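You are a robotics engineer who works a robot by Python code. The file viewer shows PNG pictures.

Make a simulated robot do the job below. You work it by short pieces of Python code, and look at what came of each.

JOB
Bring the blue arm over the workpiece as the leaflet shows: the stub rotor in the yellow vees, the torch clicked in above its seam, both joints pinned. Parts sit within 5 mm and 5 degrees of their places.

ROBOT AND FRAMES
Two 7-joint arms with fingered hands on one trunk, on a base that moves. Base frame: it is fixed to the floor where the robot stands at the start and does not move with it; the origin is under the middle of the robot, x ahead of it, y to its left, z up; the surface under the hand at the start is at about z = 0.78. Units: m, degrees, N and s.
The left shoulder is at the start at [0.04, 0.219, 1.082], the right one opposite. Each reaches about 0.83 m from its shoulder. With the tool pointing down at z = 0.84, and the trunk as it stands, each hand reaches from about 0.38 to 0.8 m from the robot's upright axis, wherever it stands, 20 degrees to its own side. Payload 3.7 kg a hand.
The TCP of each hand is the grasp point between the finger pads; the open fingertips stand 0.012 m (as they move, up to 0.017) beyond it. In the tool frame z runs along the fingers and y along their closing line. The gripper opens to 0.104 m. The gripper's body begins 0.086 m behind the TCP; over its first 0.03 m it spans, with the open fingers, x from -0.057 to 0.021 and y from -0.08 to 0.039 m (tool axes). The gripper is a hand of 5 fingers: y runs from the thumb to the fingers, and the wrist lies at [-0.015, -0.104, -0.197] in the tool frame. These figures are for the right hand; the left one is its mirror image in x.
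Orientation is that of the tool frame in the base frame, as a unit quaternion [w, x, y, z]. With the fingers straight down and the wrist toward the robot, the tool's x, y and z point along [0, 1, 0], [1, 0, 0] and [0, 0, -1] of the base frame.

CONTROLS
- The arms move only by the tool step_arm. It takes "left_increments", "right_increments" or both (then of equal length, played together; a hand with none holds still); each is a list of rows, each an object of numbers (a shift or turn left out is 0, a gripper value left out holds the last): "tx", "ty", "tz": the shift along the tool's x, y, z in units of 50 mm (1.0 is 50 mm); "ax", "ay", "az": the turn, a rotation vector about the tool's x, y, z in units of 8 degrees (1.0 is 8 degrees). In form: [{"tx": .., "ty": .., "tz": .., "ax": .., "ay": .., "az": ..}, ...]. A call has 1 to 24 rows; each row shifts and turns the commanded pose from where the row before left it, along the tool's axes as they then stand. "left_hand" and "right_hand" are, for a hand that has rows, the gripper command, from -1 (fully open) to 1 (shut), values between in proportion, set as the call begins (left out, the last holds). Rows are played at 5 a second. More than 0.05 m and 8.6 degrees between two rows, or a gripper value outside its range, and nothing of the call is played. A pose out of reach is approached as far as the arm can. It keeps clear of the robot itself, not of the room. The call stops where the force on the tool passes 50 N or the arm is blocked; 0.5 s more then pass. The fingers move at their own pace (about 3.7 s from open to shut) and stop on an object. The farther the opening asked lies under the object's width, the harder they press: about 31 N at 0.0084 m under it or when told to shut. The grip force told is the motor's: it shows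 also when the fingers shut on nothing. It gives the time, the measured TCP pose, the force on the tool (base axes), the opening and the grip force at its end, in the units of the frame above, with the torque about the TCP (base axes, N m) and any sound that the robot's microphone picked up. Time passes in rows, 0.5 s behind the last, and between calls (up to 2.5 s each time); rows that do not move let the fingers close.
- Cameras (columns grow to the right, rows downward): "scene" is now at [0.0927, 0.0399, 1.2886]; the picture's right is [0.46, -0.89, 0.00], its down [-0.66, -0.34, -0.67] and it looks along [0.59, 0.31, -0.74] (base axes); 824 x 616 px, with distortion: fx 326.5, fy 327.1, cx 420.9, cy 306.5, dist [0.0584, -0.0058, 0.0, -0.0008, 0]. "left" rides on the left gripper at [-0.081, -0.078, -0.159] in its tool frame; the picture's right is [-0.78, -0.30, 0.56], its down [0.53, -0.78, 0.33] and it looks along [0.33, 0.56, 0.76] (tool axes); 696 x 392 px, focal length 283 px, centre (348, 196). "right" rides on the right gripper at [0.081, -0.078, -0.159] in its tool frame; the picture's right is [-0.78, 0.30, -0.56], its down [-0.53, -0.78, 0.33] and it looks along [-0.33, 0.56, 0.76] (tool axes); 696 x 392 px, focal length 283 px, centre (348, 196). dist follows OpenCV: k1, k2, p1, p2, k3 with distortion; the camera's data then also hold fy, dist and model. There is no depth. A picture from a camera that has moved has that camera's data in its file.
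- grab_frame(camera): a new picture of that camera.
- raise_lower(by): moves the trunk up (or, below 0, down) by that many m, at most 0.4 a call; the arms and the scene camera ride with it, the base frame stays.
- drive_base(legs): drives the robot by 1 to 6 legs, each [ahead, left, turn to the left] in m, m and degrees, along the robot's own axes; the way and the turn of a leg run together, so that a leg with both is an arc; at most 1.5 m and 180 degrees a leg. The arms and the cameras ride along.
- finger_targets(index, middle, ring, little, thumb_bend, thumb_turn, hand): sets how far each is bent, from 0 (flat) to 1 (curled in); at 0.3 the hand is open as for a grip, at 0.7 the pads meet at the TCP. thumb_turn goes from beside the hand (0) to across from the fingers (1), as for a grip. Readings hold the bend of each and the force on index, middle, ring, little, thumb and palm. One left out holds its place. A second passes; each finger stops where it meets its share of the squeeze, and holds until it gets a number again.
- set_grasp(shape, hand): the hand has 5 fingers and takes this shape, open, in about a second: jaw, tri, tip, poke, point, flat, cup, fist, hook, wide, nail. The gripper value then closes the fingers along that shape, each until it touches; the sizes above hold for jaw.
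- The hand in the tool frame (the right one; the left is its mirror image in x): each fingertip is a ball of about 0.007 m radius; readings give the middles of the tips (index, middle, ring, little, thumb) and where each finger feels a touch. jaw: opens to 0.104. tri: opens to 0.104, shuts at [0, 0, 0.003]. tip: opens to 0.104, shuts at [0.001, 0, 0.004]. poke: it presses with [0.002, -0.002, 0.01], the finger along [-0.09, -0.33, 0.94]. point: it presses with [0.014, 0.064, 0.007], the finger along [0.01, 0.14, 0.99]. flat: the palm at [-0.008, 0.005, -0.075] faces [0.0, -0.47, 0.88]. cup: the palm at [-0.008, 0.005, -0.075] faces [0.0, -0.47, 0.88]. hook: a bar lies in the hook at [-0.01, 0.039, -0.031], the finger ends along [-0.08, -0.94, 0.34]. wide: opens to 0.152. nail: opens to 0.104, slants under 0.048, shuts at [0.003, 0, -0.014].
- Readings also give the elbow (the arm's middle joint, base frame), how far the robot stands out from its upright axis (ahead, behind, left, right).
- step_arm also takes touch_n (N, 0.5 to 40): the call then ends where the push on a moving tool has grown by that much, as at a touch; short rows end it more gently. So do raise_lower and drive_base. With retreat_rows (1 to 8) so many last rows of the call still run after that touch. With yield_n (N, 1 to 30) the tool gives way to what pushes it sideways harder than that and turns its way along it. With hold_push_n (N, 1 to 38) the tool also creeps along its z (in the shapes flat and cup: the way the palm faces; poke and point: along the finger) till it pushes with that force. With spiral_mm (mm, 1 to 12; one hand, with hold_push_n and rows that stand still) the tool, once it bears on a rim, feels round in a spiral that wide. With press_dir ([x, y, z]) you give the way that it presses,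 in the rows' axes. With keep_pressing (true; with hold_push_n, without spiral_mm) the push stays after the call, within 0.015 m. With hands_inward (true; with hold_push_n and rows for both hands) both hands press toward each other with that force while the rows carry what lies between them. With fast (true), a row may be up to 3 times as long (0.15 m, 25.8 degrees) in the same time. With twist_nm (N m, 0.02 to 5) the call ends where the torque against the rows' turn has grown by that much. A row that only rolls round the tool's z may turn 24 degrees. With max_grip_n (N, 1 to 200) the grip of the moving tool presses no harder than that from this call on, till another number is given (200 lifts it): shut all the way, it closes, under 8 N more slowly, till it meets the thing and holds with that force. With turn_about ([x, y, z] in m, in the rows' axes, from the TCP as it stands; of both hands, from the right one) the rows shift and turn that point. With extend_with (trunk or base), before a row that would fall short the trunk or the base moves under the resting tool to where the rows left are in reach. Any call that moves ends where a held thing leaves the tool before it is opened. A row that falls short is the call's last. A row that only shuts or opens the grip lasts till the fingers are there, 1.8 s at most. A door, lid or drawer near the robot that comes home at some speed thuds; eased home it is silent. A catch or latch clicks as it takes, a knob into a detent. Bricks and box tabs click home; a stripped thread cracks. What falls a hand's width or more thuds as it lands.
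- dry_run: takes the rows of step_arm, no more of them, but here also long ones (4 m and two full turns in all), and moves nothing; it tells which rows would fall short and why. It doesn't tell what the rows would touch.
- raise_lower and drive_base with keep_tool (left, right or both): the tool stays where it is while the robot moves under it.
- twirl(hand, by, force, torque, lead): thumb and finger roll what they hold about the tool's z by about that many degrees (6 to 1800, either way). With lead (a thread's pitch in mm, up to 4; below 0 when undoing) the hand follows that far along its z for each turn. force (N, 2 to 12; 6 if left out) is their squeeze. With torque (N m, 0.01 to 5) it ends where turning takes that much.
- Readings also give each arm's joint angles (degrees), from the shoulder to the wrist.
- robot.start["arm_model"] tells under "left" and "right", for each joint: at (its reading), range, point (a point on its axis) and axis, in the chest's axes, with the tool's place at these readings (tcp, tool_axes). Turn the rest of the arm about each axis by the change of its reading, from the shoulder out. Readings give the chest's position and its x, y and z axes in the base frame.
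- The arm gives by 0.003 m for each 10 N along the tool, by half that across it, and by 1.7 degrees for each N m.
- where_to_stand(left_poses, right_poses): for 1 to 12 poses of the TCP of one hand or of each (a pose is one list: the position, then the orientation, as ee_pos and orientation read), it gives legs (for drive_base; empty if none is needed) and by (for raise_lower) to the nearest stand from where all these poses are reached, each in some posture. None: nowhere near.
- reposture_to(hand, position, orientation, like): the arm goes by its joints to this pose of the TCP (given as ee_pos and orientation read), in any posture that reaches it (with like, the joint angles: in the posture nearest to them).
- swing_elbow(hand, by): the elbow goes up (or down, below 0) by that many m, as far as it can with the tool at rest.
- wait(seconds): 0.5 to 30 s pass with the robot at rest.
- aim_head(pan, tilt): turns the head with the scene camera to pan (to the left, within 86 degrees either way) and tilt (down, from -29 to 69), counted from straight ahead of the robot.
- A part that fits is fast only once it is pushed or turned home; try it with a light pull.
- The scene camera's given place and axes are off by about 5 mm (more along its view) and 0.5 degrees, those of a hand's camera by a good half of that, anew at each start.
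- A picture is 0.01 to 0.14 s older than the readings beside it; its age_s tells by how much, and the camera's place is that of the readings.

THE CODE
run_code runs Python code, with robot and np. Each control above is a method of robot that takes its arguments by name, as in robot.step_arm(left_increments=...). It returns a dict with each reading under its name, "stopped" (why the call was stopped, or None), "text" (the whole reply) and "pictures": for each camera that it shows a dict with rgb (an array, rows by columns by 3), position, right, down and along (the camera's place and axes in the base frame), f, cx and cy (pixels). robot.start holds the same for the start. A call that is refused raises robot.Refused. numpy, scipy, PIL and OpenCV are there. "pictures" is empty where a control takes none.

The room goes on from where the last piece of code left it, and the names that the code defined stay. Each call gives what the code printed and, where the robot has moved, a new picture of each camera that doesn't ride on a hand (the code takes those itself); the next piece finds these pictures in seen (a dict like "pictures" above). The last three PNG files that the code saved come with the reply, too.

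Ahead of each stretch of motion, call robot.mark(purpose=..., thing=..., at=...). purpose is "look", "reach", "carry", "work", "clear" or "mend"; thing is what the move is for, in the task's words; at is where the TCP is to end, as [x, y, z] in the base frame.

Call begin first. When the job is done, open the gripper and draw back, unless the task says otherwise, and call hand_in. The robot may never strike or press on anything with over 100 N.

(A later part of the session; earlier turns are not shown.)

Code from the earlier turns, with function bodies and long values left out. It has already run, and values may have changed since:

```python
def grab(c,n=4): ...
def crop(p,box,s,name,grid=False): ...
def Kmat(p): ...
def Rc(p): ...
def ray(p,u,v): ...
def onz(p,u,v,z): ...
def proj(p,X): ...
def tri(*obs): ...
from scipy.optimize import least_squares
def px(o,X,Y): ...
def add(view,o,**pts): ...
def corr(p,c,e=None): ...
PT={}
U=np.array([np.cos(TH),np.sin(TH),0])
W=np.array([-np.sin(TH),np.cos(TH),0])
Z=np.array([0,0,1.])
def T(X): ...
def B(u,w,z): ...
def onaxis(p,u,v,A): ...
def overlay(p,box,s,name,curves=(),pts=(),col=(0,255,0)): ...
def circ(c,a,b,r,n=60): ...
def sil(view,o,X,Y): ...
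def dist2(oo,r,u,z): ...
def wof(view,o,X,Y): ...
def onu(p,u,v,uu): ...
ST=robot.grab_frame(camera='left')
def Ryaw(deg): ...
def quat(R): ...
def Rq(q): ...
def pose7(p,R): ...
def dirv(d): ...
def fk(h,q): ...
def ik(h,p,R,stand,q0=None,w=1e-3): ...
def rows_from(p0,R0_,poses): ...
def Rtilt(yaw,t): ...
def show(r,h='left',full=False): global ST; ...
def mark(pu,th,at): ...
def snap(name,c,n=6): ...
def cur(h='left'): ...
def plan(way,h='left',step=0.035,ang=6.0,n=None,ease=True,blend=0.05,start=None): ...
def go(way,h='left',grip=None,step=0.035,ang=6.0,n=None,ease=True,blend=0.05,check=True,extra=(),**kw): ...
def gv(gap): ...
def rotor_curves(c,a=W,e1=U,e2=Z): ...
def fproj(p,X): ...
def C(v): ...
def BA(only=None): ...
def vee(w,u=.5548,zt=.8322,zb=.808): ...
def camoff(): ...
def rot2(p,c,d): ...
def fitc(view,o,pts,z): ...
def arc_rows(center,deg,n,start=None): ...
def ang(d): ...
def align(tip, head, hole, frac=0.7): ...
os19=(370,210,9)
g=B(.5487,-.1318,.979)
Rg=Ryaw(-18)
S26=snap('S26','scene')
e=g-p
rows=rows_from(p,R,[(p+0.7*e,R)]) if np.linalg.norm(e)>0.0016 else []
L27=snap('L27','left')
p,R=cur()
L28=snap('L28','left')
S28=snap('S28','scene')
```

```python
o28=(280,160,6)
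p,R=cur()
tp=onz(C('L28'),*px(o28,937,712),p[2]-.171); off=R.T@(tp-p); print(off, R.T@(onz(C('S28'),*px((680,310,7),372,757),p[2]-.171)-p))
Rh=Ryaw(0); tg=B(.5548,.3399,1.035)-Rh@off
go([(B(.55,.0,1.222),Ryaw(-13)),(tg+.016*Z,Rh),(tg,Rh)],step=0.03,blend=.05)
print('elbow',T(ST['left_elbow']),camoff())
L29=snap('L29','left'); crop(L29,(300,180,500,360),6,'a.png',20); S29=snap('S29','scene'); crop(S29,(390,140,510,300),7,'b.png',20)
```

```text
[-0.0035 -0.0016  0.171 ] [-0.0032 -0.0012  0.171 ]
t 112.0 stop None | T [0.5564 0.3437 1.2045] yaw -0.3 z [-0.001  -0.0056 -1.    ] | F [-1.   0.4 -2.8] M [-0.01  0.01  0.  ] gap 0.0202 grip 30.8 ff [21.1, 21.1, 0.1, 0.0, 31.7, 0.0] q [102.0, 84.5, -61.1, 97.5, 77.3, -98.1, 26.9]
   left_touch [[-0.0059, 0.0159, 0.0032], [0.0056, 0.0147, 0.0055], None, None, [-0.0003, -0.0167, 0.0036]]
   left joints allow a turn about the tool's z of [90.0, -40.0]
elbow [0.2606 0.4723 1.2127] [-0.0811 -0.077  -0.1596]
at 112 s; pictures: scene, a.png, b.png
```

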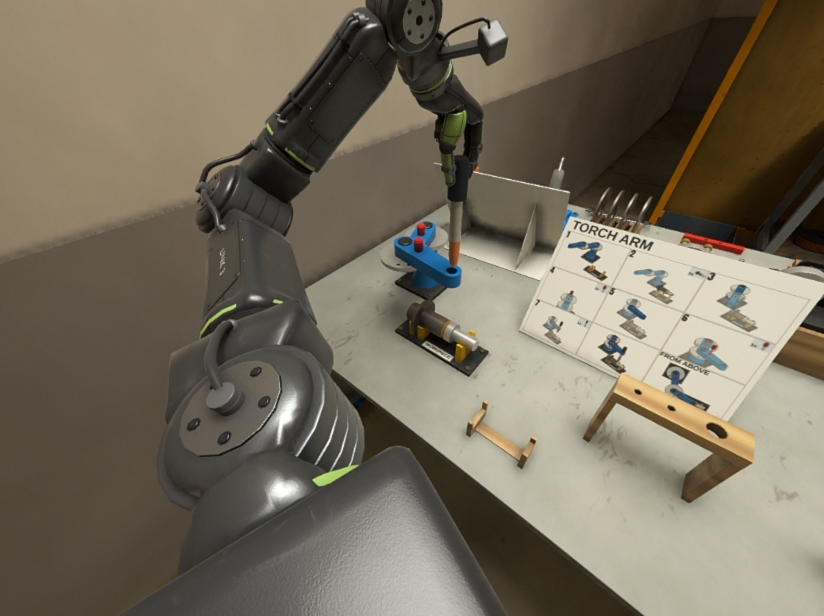

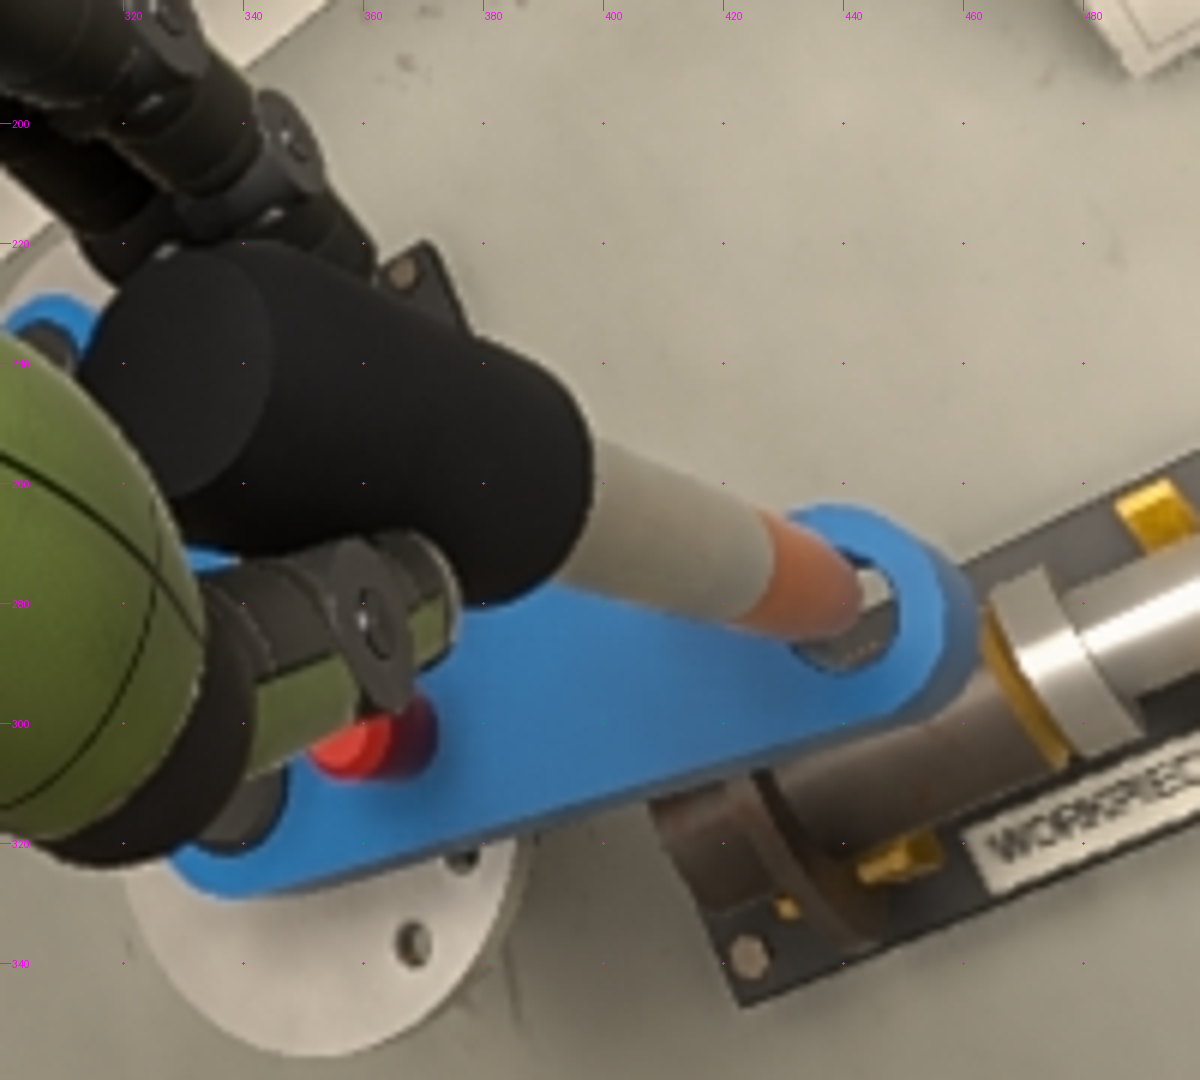

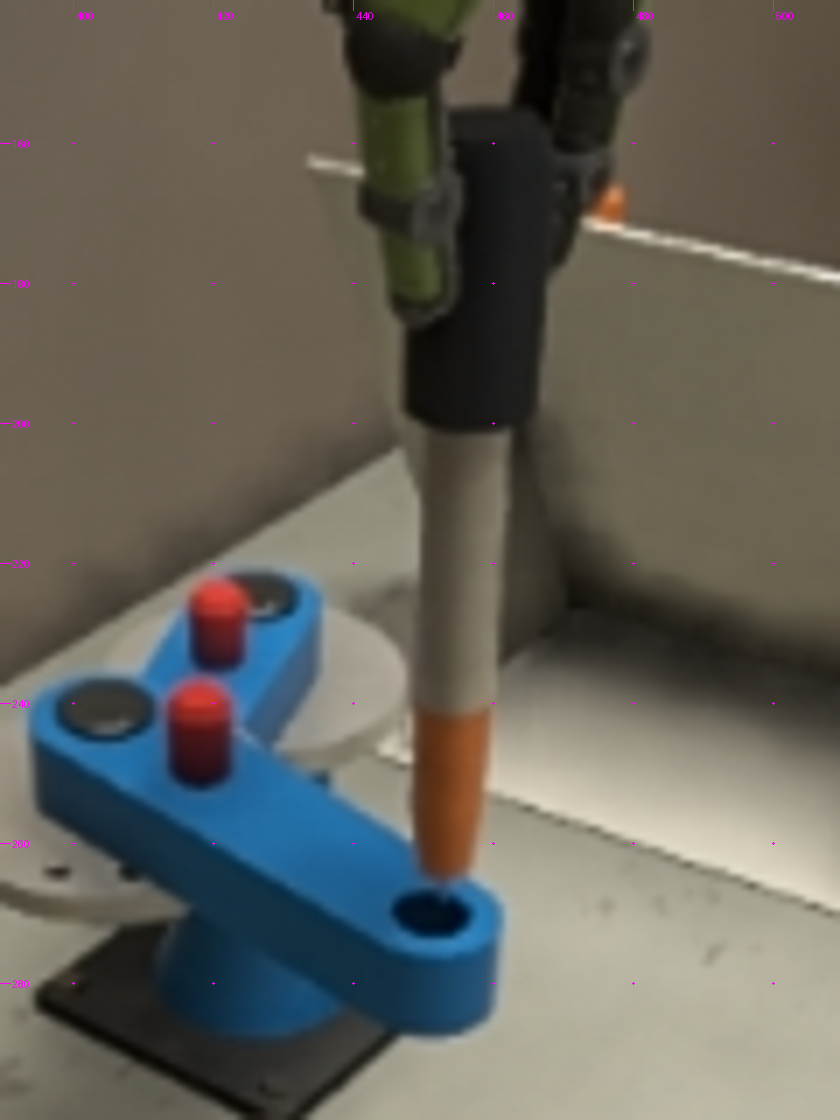

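```python
o29=(300,180,6); os29=(390,140,7)
add('L29',o29,THc=(841,611),bNL=(750,956),aFR=(402,272),labNL=(991,897),labFL=(961,832),lBL=(1139,79))
add('S29',os29,THc=(432,912),CAP2c=(105,706),aNR=(273,1085))
BA(['THc'])
p,R=cur()
def axfit(sils,z0,z1,x0):
    def f(x):
        a=B(x[0],x[1],z0); b=B(x[2],x[3],z1); d=(b-a)/np.linalg.norm(b-a); res=[]
        for v,o,q,k in sils:
            oo,r=ray(C(v),*px(o,*q)); n=np.cross(r,d); n/=np.linalg.norm(n); res.append(abs(n@(a-oo))-x[4+k])
        return np.array(res)*1000
    s=least_squares(f,x0,x_scale=.01); return s.x,np.round(s.fun,1)
sils=[('L29',o29,(600,438),0),('L29',o29,(760,510),0),('L29',o29,(560,586),0),('L29',o29,(730,625),0),('L29',o29,(330,263),1),('L29',o29,(520,355),1),
('S29',os29,(427,440),0),('S29',os29,(510,440),0),('S29',os29,(414,710),0),('S29',os29,(490,710),0),('S29',os29,(405,405),1),('S29',os29,(537,405),1)]
x,res=axfit(sils,p[2]-.171,p[2],[.555,.339,.556,.342,.011,.016]); print(x,res)
print('tip',T(onz(C('L29'),*px(o29,827,596),p[2]-.171)),T(onz(C('S29'),*px(os29,445,870),p[2]-.171)),'top',T(onz(C('L29'),*px(o29,173,372),p[2]+.028)))
print('hole',T(onz(C('L29'),*px(o29,841,611),1.0148)),T(onz(C('S29'),*px(os29,432,912),1.0148)))
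```

```text
THc [0.5545 0.3394 1.0158] {'L29': 0.1, 'S29': 0.1}
{'scene': array([ 0.0011, -0.0005,  0.0007,  0.0022, -0.0068,  0.0018]), 'left': array([-0.0004, -0.0026, -0.0045, -0.0005,  0.0035, -0.0047]), 'right': array([ 0.0017, -0.0016, -0.0013, -0.0023,  0.0032, -0.0022])}
[0.5555 0.3375 0.5527 0.3373 0.0102 0.0161] [ 0.3 -0.3  0.2 -0.2  0.1  0.   0.1 -0.1 -0.1  0.1 -0.  -0.1]
tip [0.5542 0.3366 1.0335] [0.5526 0.3345 1.0335] top [0.5574 0.3422 1.2325]
hole [0.5547 0.3397 1.0148] [0.5557 0.3398 1.0148]
at 112 s; pictures: none, as the robot has not moved
```

```python
p2,R2_=align(B(.5541,.3364,1.0335),B(.5572,.3426,1.2325),B(.5547,.3397,0),0.9)
print(T(p2))
rows=plan([(p2-0.008*Z,R2_)],n=2,ease=False)+plan([(B(*T(p2)[:2],1.051),R2_)],n=22,ease=False,start=(p2-0.008*Z,R2_))
t=robot.dry_run(left_increments=rows)['text']; print(t.split('\n')[0])
if 'every row' in t:
    r=show(robot.step_arm(left_increments=rows,touch_n=6))
    L30=snap('L30','left'); crop(L30,(300,180,500,360),6,'a.png',20); S30=snap('S30','scene'); crop(S30,(390,200,510,360),7,'b.png',20)
```

```text
[0.5546 0.3422 1.2047]
every row is in reach
t 113.8 stop stopped in row 5 (left hand): the force on the tool changed by as much as was asked; the commanded pose now lies on the row's line, as far along as the tool got | T [0.555  0.3417 1.187 ] yaw -0.3 z [ 0.0133  0.0264 -0.9996] | F [ 0.2  1.  -3. ] M [-0.03  0.01  0.  ] gap 0.0197 grip 31.3 ff [17.9, 18.6, 0.0, 0.0, 30.8, 0.0] q [99.4, 87.0, -62.1, 101.7, 76.4, -94.9, 28.3]
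   left_touch [[-0.0074, 0.0146, 0.0042], [0.0071, 0.0147, 0.0037], None, None, [0.0012, -0.0163, 0.0033]]
   left joints allow a turn about the tool's z of [90.0, -40.0]
   stopped in row 5 (left hand) the force on the tool changed by as much as was asked; the commanded pose now lies on the row's line, as far along as the tool got
at 114 s; pictures: scene, a.png, b.png
```

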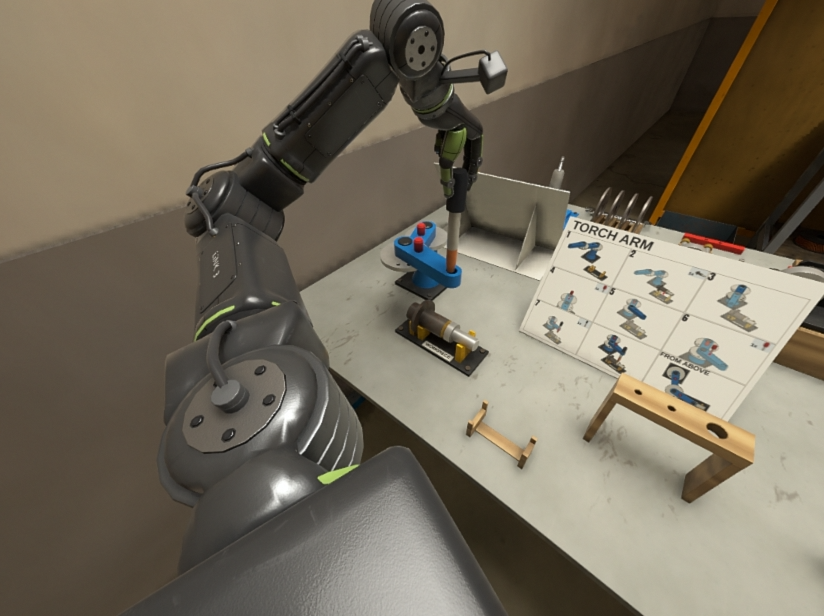

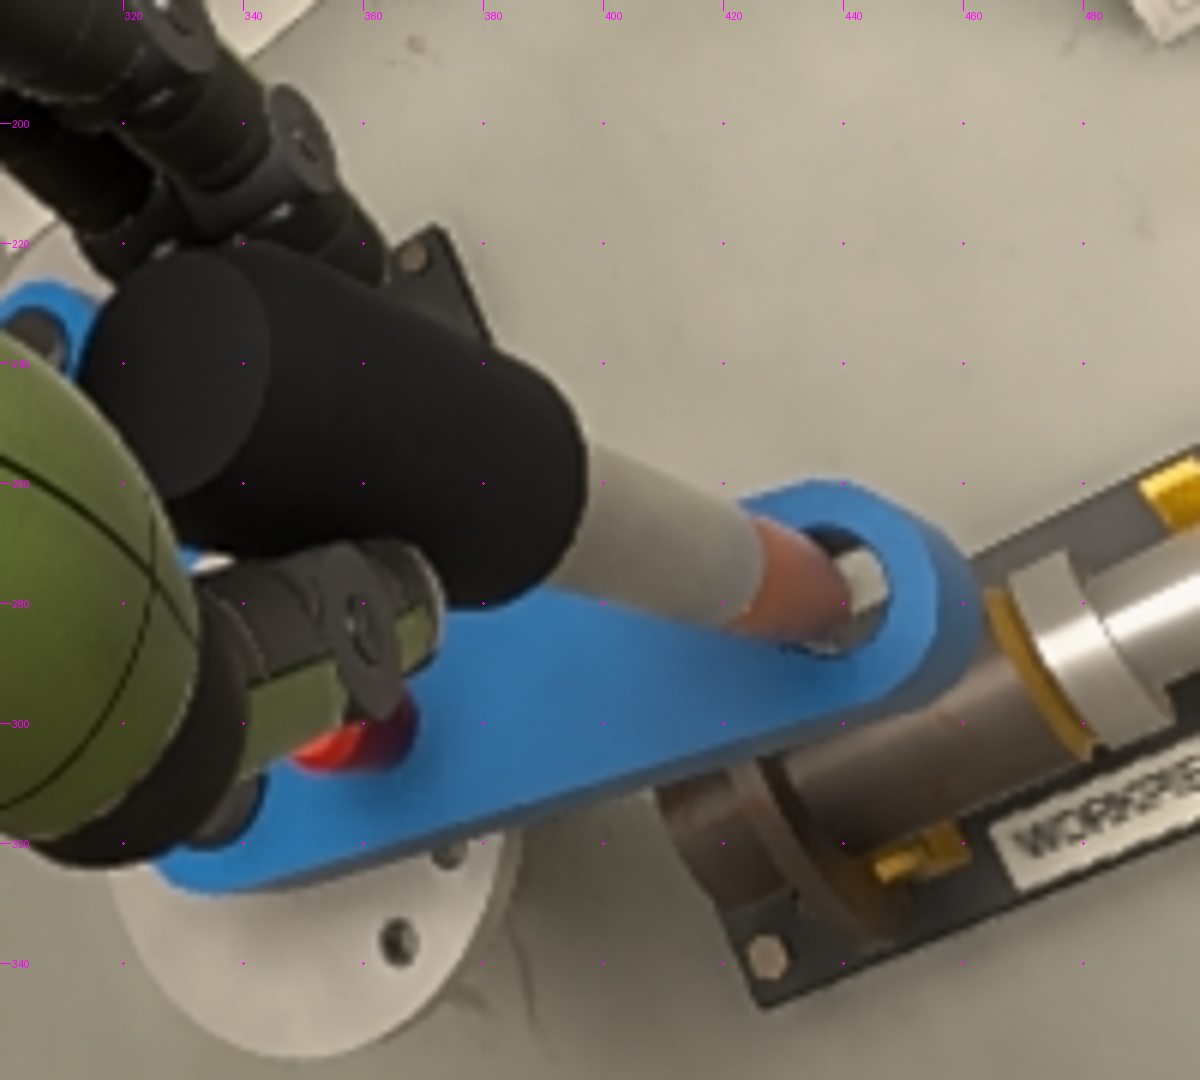

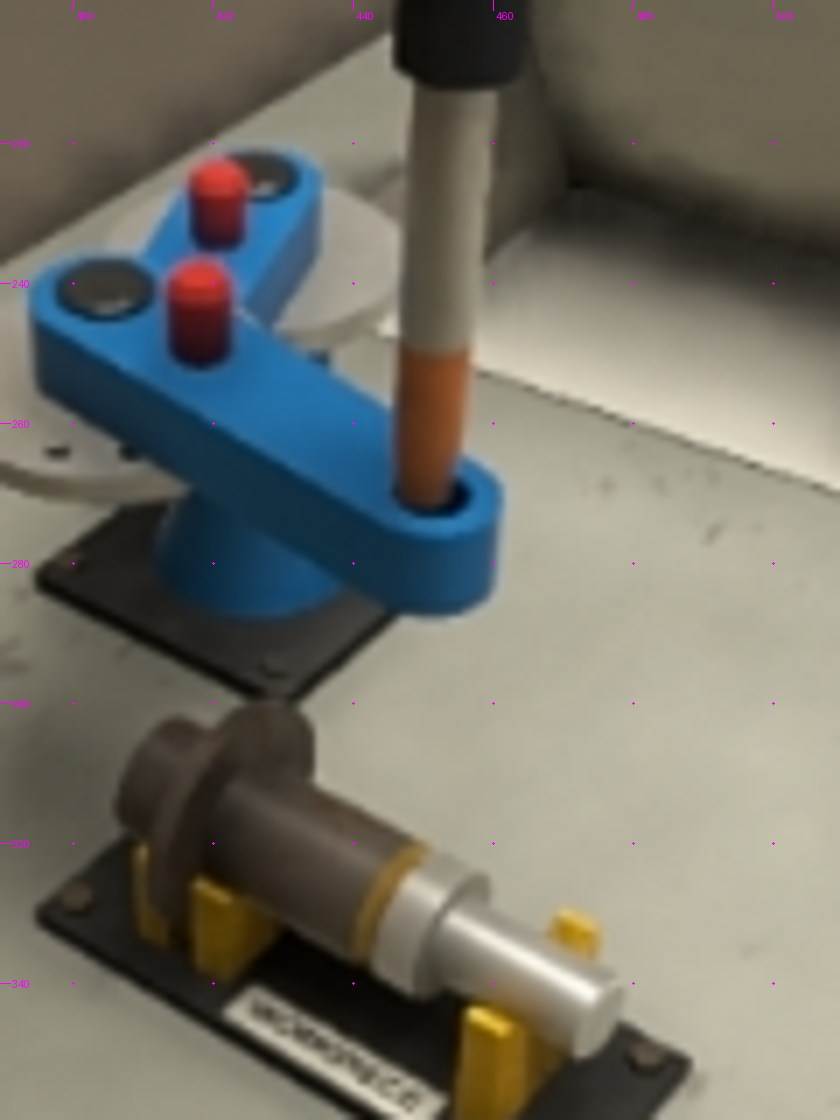

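```python
p,R=cur()
crop(L30,(405,250,465,305),20,'a.png',10); crop(S30,(435,240,475,290),20,'b.png',10)
os30=(390,200,7)
h=onz(C('L30'),*px(o29,826,590),1.015); t_=onz(C('L30'),*px(o29,814,600),1.016)
print(T(h),T(t_),T(t_-h), T(onz(C('S30'),*px(os30,425,497),1.016)-onz(C('S30'),*px(os30,432,492),1.015)))
print('top',T(onz(C('L30'),*px(o29,173,374),p[2]+.028)))
overlay(C('L30'),(405,250,465,305),20,'c.png',[circ(h,U,W,.0123),circ(t_,U,W,.007),circ(t_+.018*Z,U,W,.0098),circ(t_+.048*Z,U,W,.0103)])
```

```text
[0.5554 0.34   1.015 ] [0.5546 0.3427 1.016 ] [-0.0009  0.0027  0.001 ] [-0.0045 -0.0005  0.001 ]
top [0.5535 0.3384 1.215 ]
at 114 s; pictures: a.png, b.png, c.png
```

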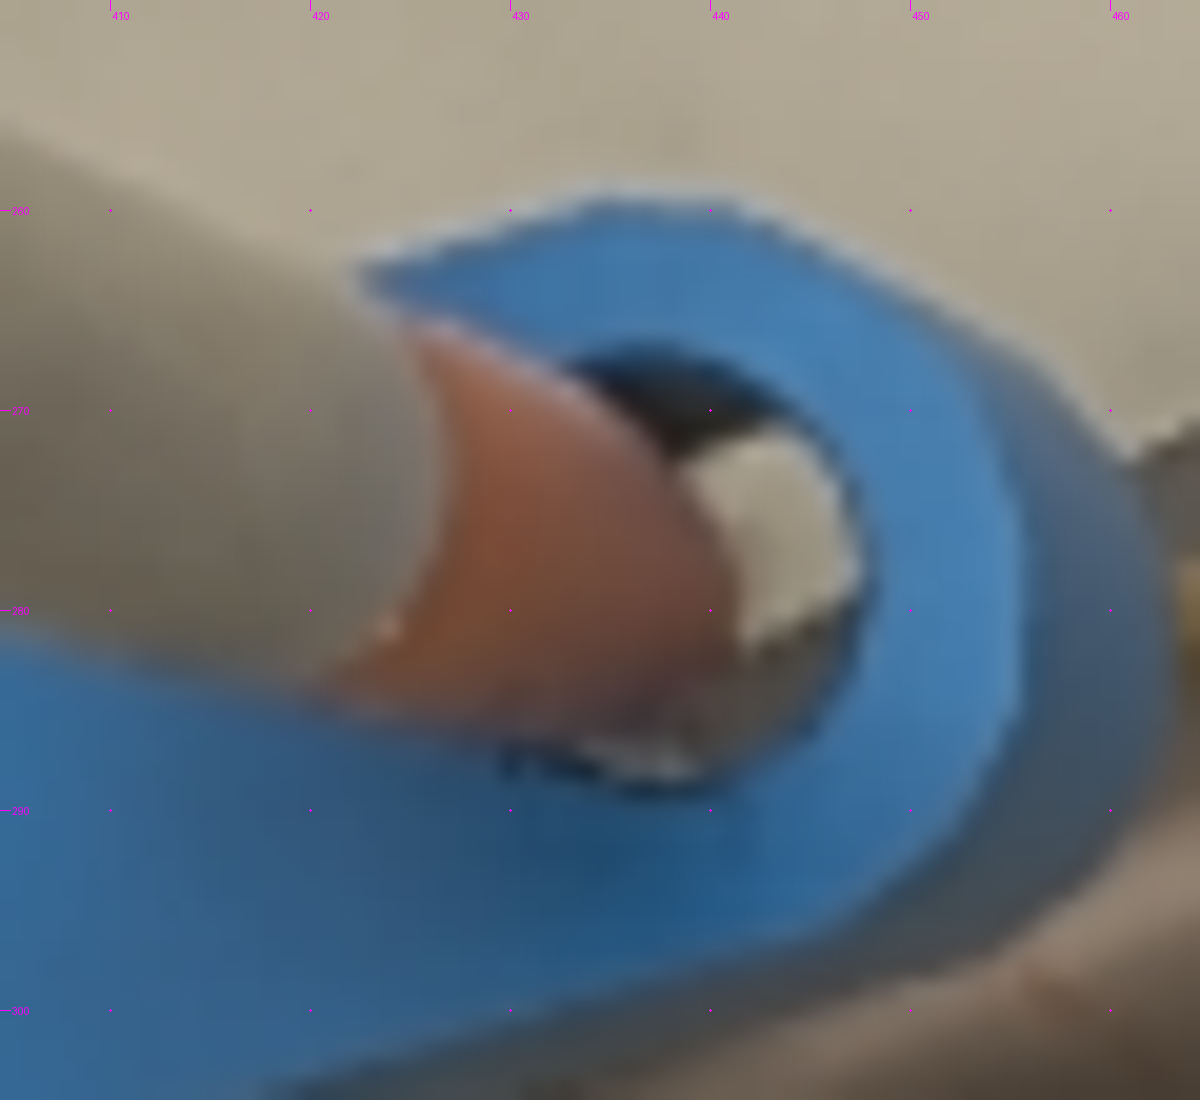

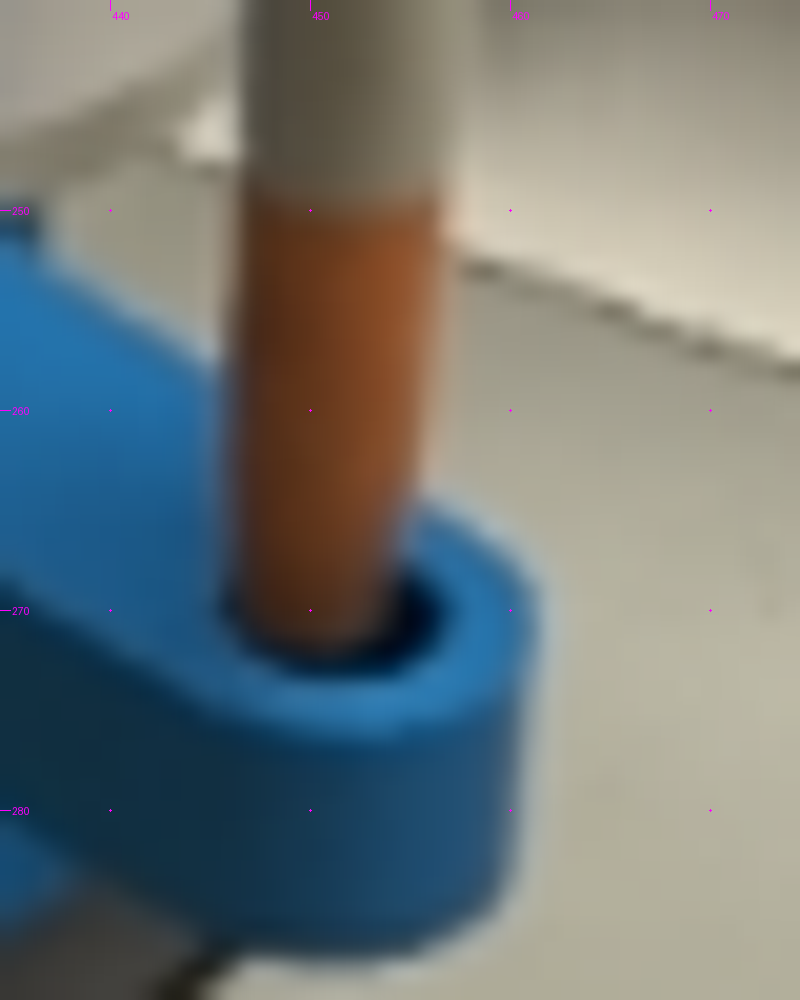

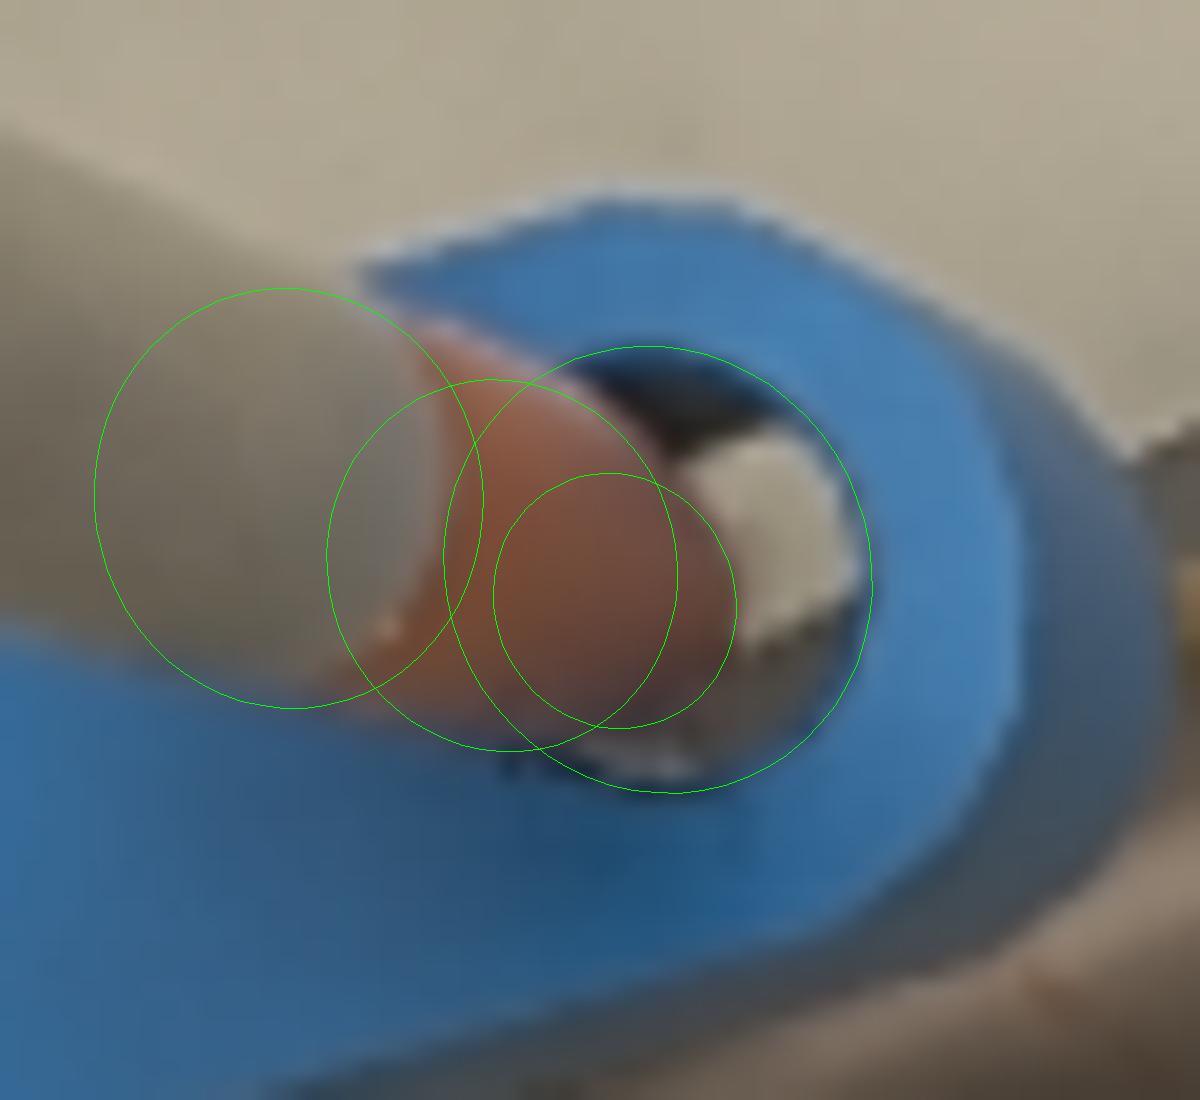

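```python
p2,R2_=align(B(.5543,.3425,1.016),B(.5535,.3384,1.215),B(.5552,.3403,0),0.8)
go([(p2+.0005*Z,R2_)],n=2,ease=False,check=False,max_grip_n=20)
print(ST['left_fingertips'])
L31=snap('L31','left'); S31=snap('S31','scene')
crop(L31,(405,250,465,305),20,'a.png',10); crop(S31,(435,240,475,290),20,'b.png',10); crop(L31,(300,180,500,360),6,'c.png',20)
```

```text
t 114.7 stop None | T [0.5562 0.3433 1.1863] yaw -0.3 z [ 0.0097  0.0141 -0.9999] | F [-0.  -0.3 -2.3] M [-0.   -0.01 -0.01] gap 0.0212 grip 21.0 ff [12.8, 10.1, 0.0, 0.0, 21.1, 0.0] q [99.4, 87.0, -62.0, 100.8, 76.9, -94.6, 28.0]
   left_touch [[-0.0083, 0.0154, 0.0037], [0.0067, 0.0139, 0.0031], None, None, [0.0012, -0.0172, 0.0033]]
   left joints allow a turn about the tool's z of [90.0, -40.0]
[[-0.0103, 0.0197, 0.0039], [0.0093, 0.0176, 0.0032], [0.0246, -0.0044, -0.066], [0.0371, -0.0051, -0.0715], [0.0004, -0.0215, 0.0036]]
at 115 s; pictures: scene, a.png, b.png, c.png
```

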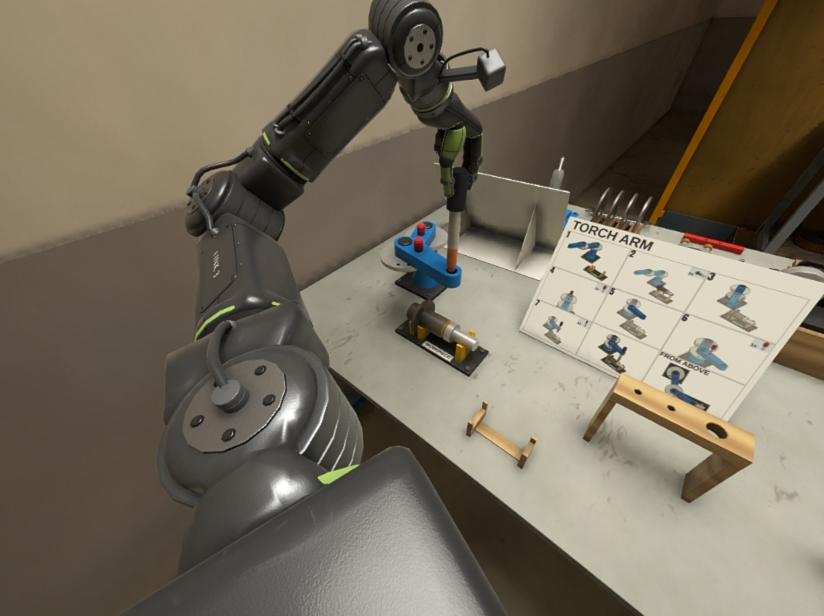

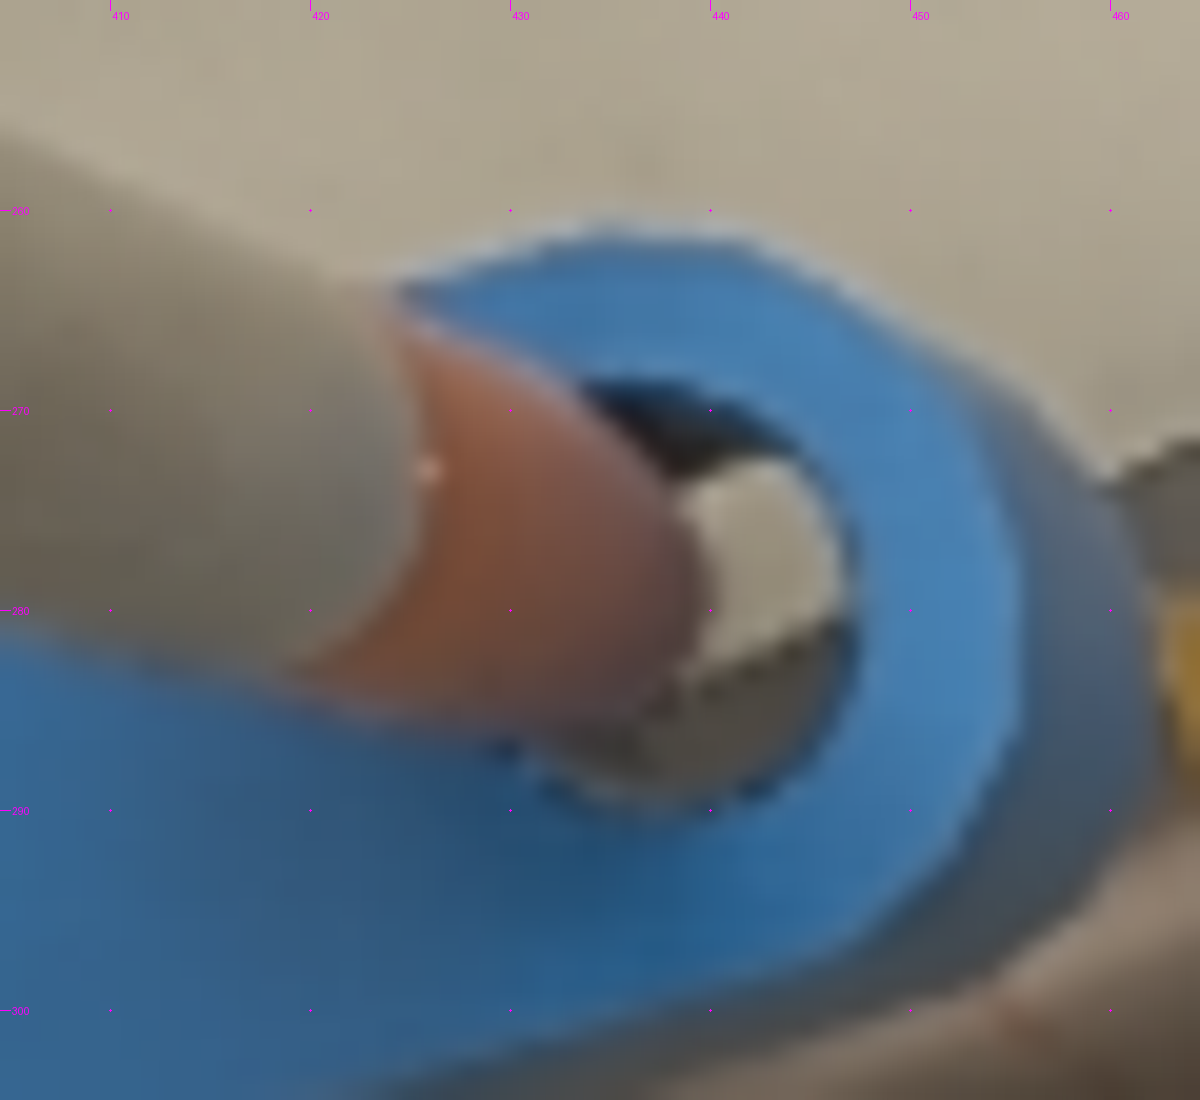

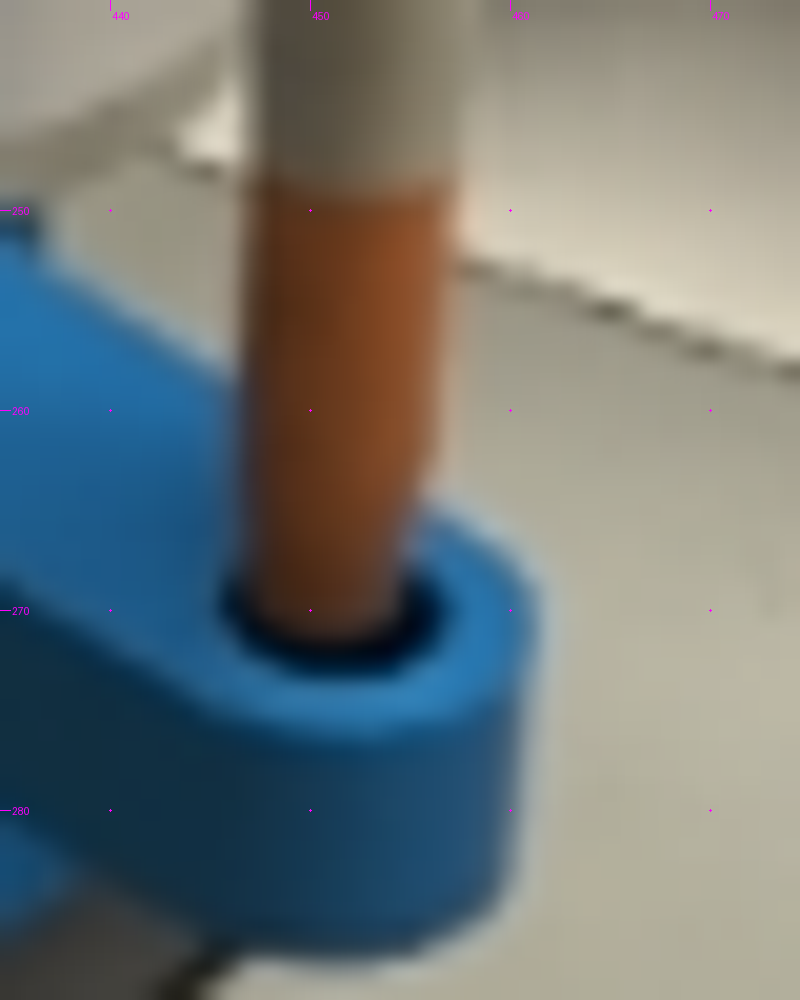

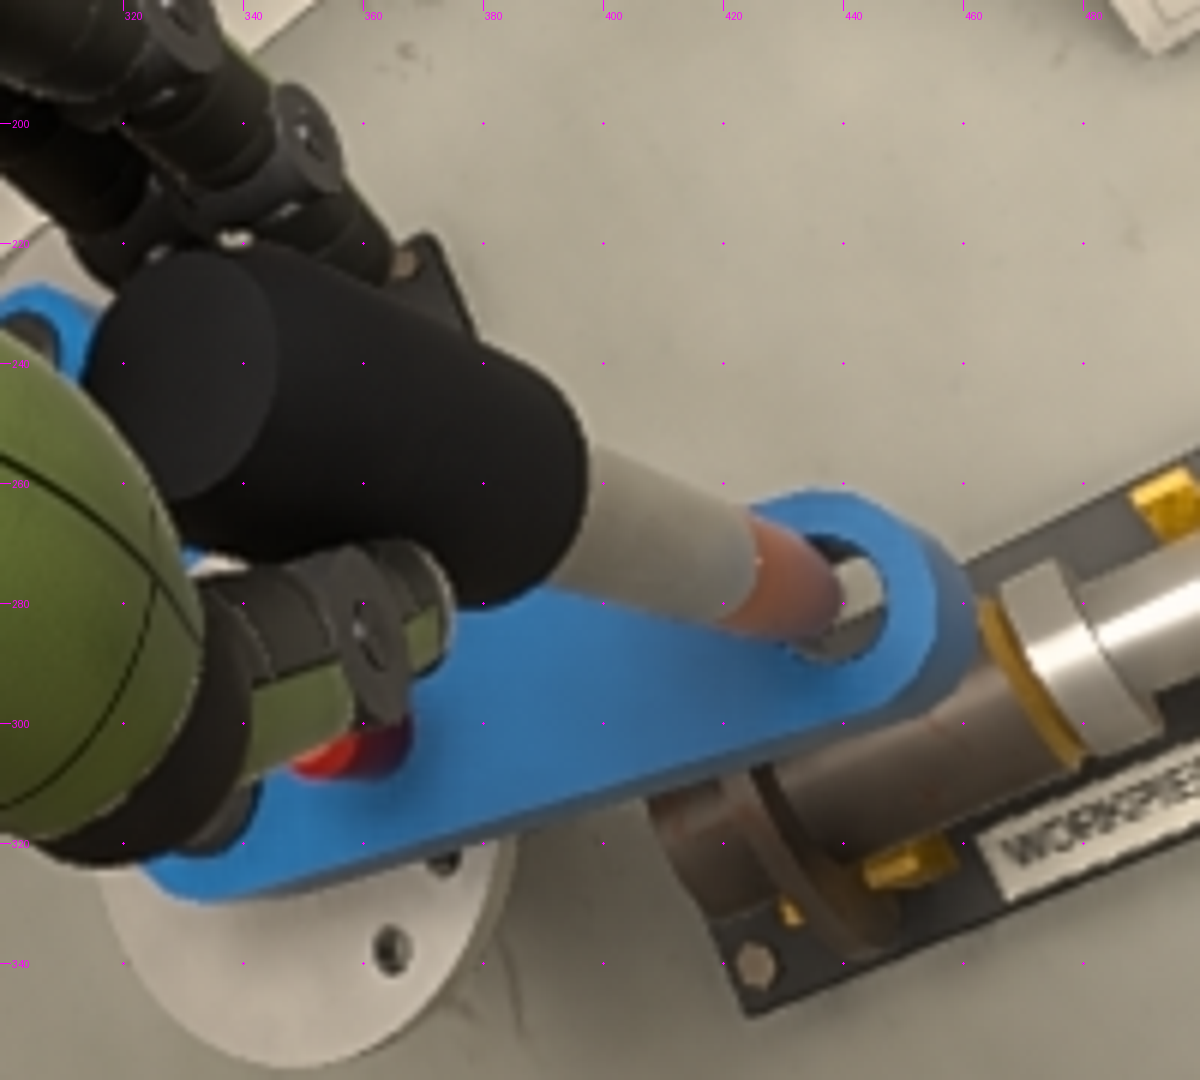

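```python
p,R=cur(); o31=(405,250,20); os31=(435,240,20)
h=onz(C('L31'),*px(o31,649,598),1.015); t_=onz(C('L31'),*px(o31,594,592),1.0165)
hs=onz(C('S31'),*px(os31,333,610),1.015); ts=onz(C('S31'),*px(os31,324,604),1.0165)
print(T(h),T(t_),T(t_-h),T(ts-hs),'top',T(onz(C('L31'),*px(o29,179,374),p[2]+.028)))
overlay(C('L31'),(405,250,465,305),20,'a.png',[circ(h,U,W,.0123),circ(t_,U,W,.007),circ(t_+.018*Z,U,W,.0098),circ(t_+.05*Z,U,W,.0103)])
t2=hs+t_-h
overlay(C('S31'),(435,240,475,290),20,'b.png',[circ(hs,U,W,.0123),circ(t2,U,W,.007),circ(t2+.018*Z,U,W,.0098),circ(t2+.05*Z,U,W,.0103)])
```

```text
[0.5554 0.3399 1.015 ] [0.5567 0.3422 1.0165] [0.0013 0.0023 0.0015] [-0.0015  0.0002  0.0015] top [0.5561 0.34   1.2143]
at 115 s; pictures: a.png, b.png
```

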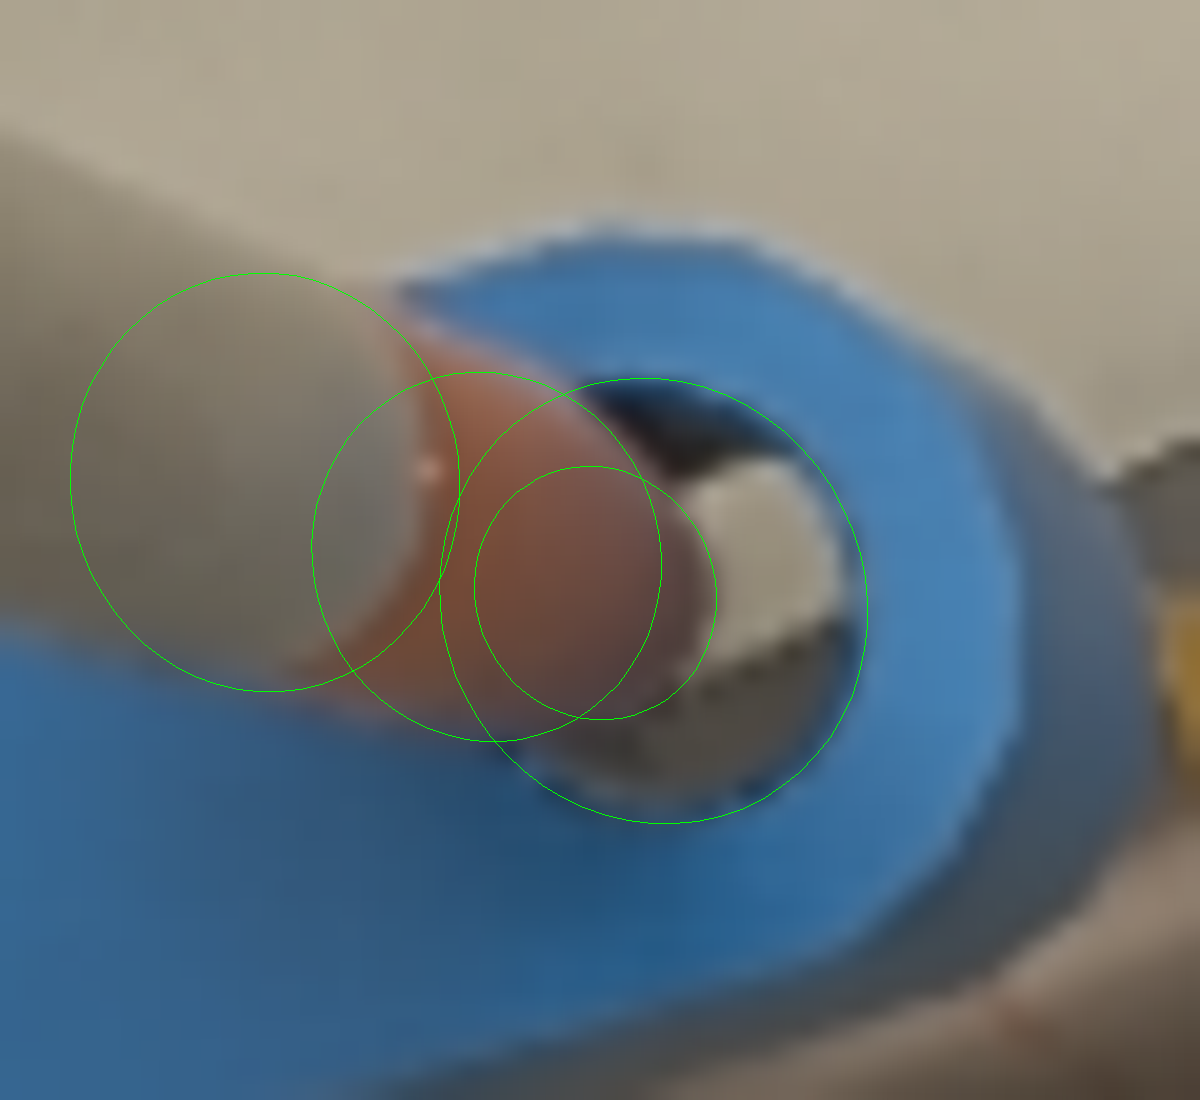

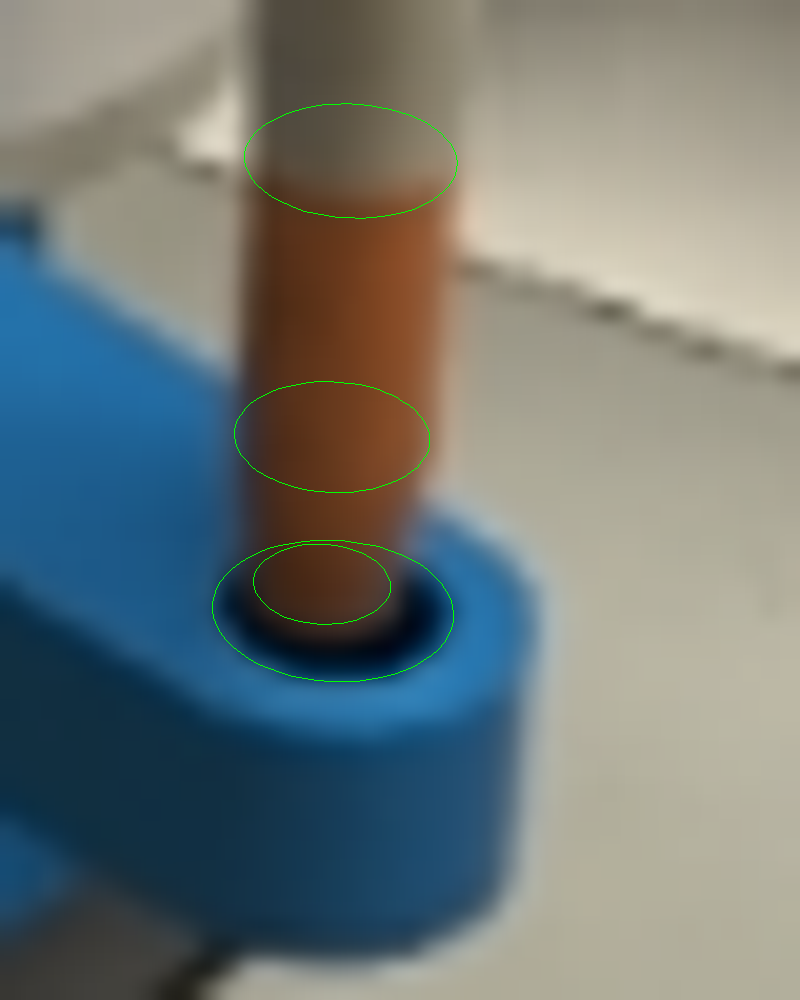

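```python
p2,R2_=align(B(.556,.3417,1.016),B(.5561,.340,1.2143),B(.5554,.3399,0),0.6)
print(T(p2))
rows=plan([(p2,R2_)],n=1,ease=False)+plan([(p2-0.006*Z,R2_)],n=2,ease=False,start=(p2,R2_))+plan([(B(*T(p2)[:2],1.051),R2_)],n=21,ease=False,start=(p2-0.006*Z,R2_))
r=show(robot.step_arm(left_increments=rows,touch_n=7))
L32=snap('L32','left'); crop(L32,(300,180,500,360),6,'a.png',20); S32=snap('S32','scene'); crop(S32,(390,200,510,360),7,'b.png',20)
```

```text
[0.5555 0.3424 1.1863]
t 121.0 stop None | T [0.5536 0.3415 1.0533] yaw -0.2 z [ 0.0154  0.0059 -0.9999] | F [1.8 1.7 3.4] M [0.01 0.06 0.06] gap 0.0217 grip 19.9 ff [14.6, 11.2, 0.0, 0.0, 20.2, 0.0] q [84.6, 98.0, -74.3, 111.6, 72.7, -68.0, 36.1]
   left_touch [[-0.0079, 0.0155, 0.0037], [0.0071, 0.013, 0.0022], None, None, [-0.0009, -0.0168, 0.0033]]
   left joints allow a turn about the tool's z of [170.0, -70.0]
   heard snap
at 121 s; pictures: scene, a.png, b.png
```

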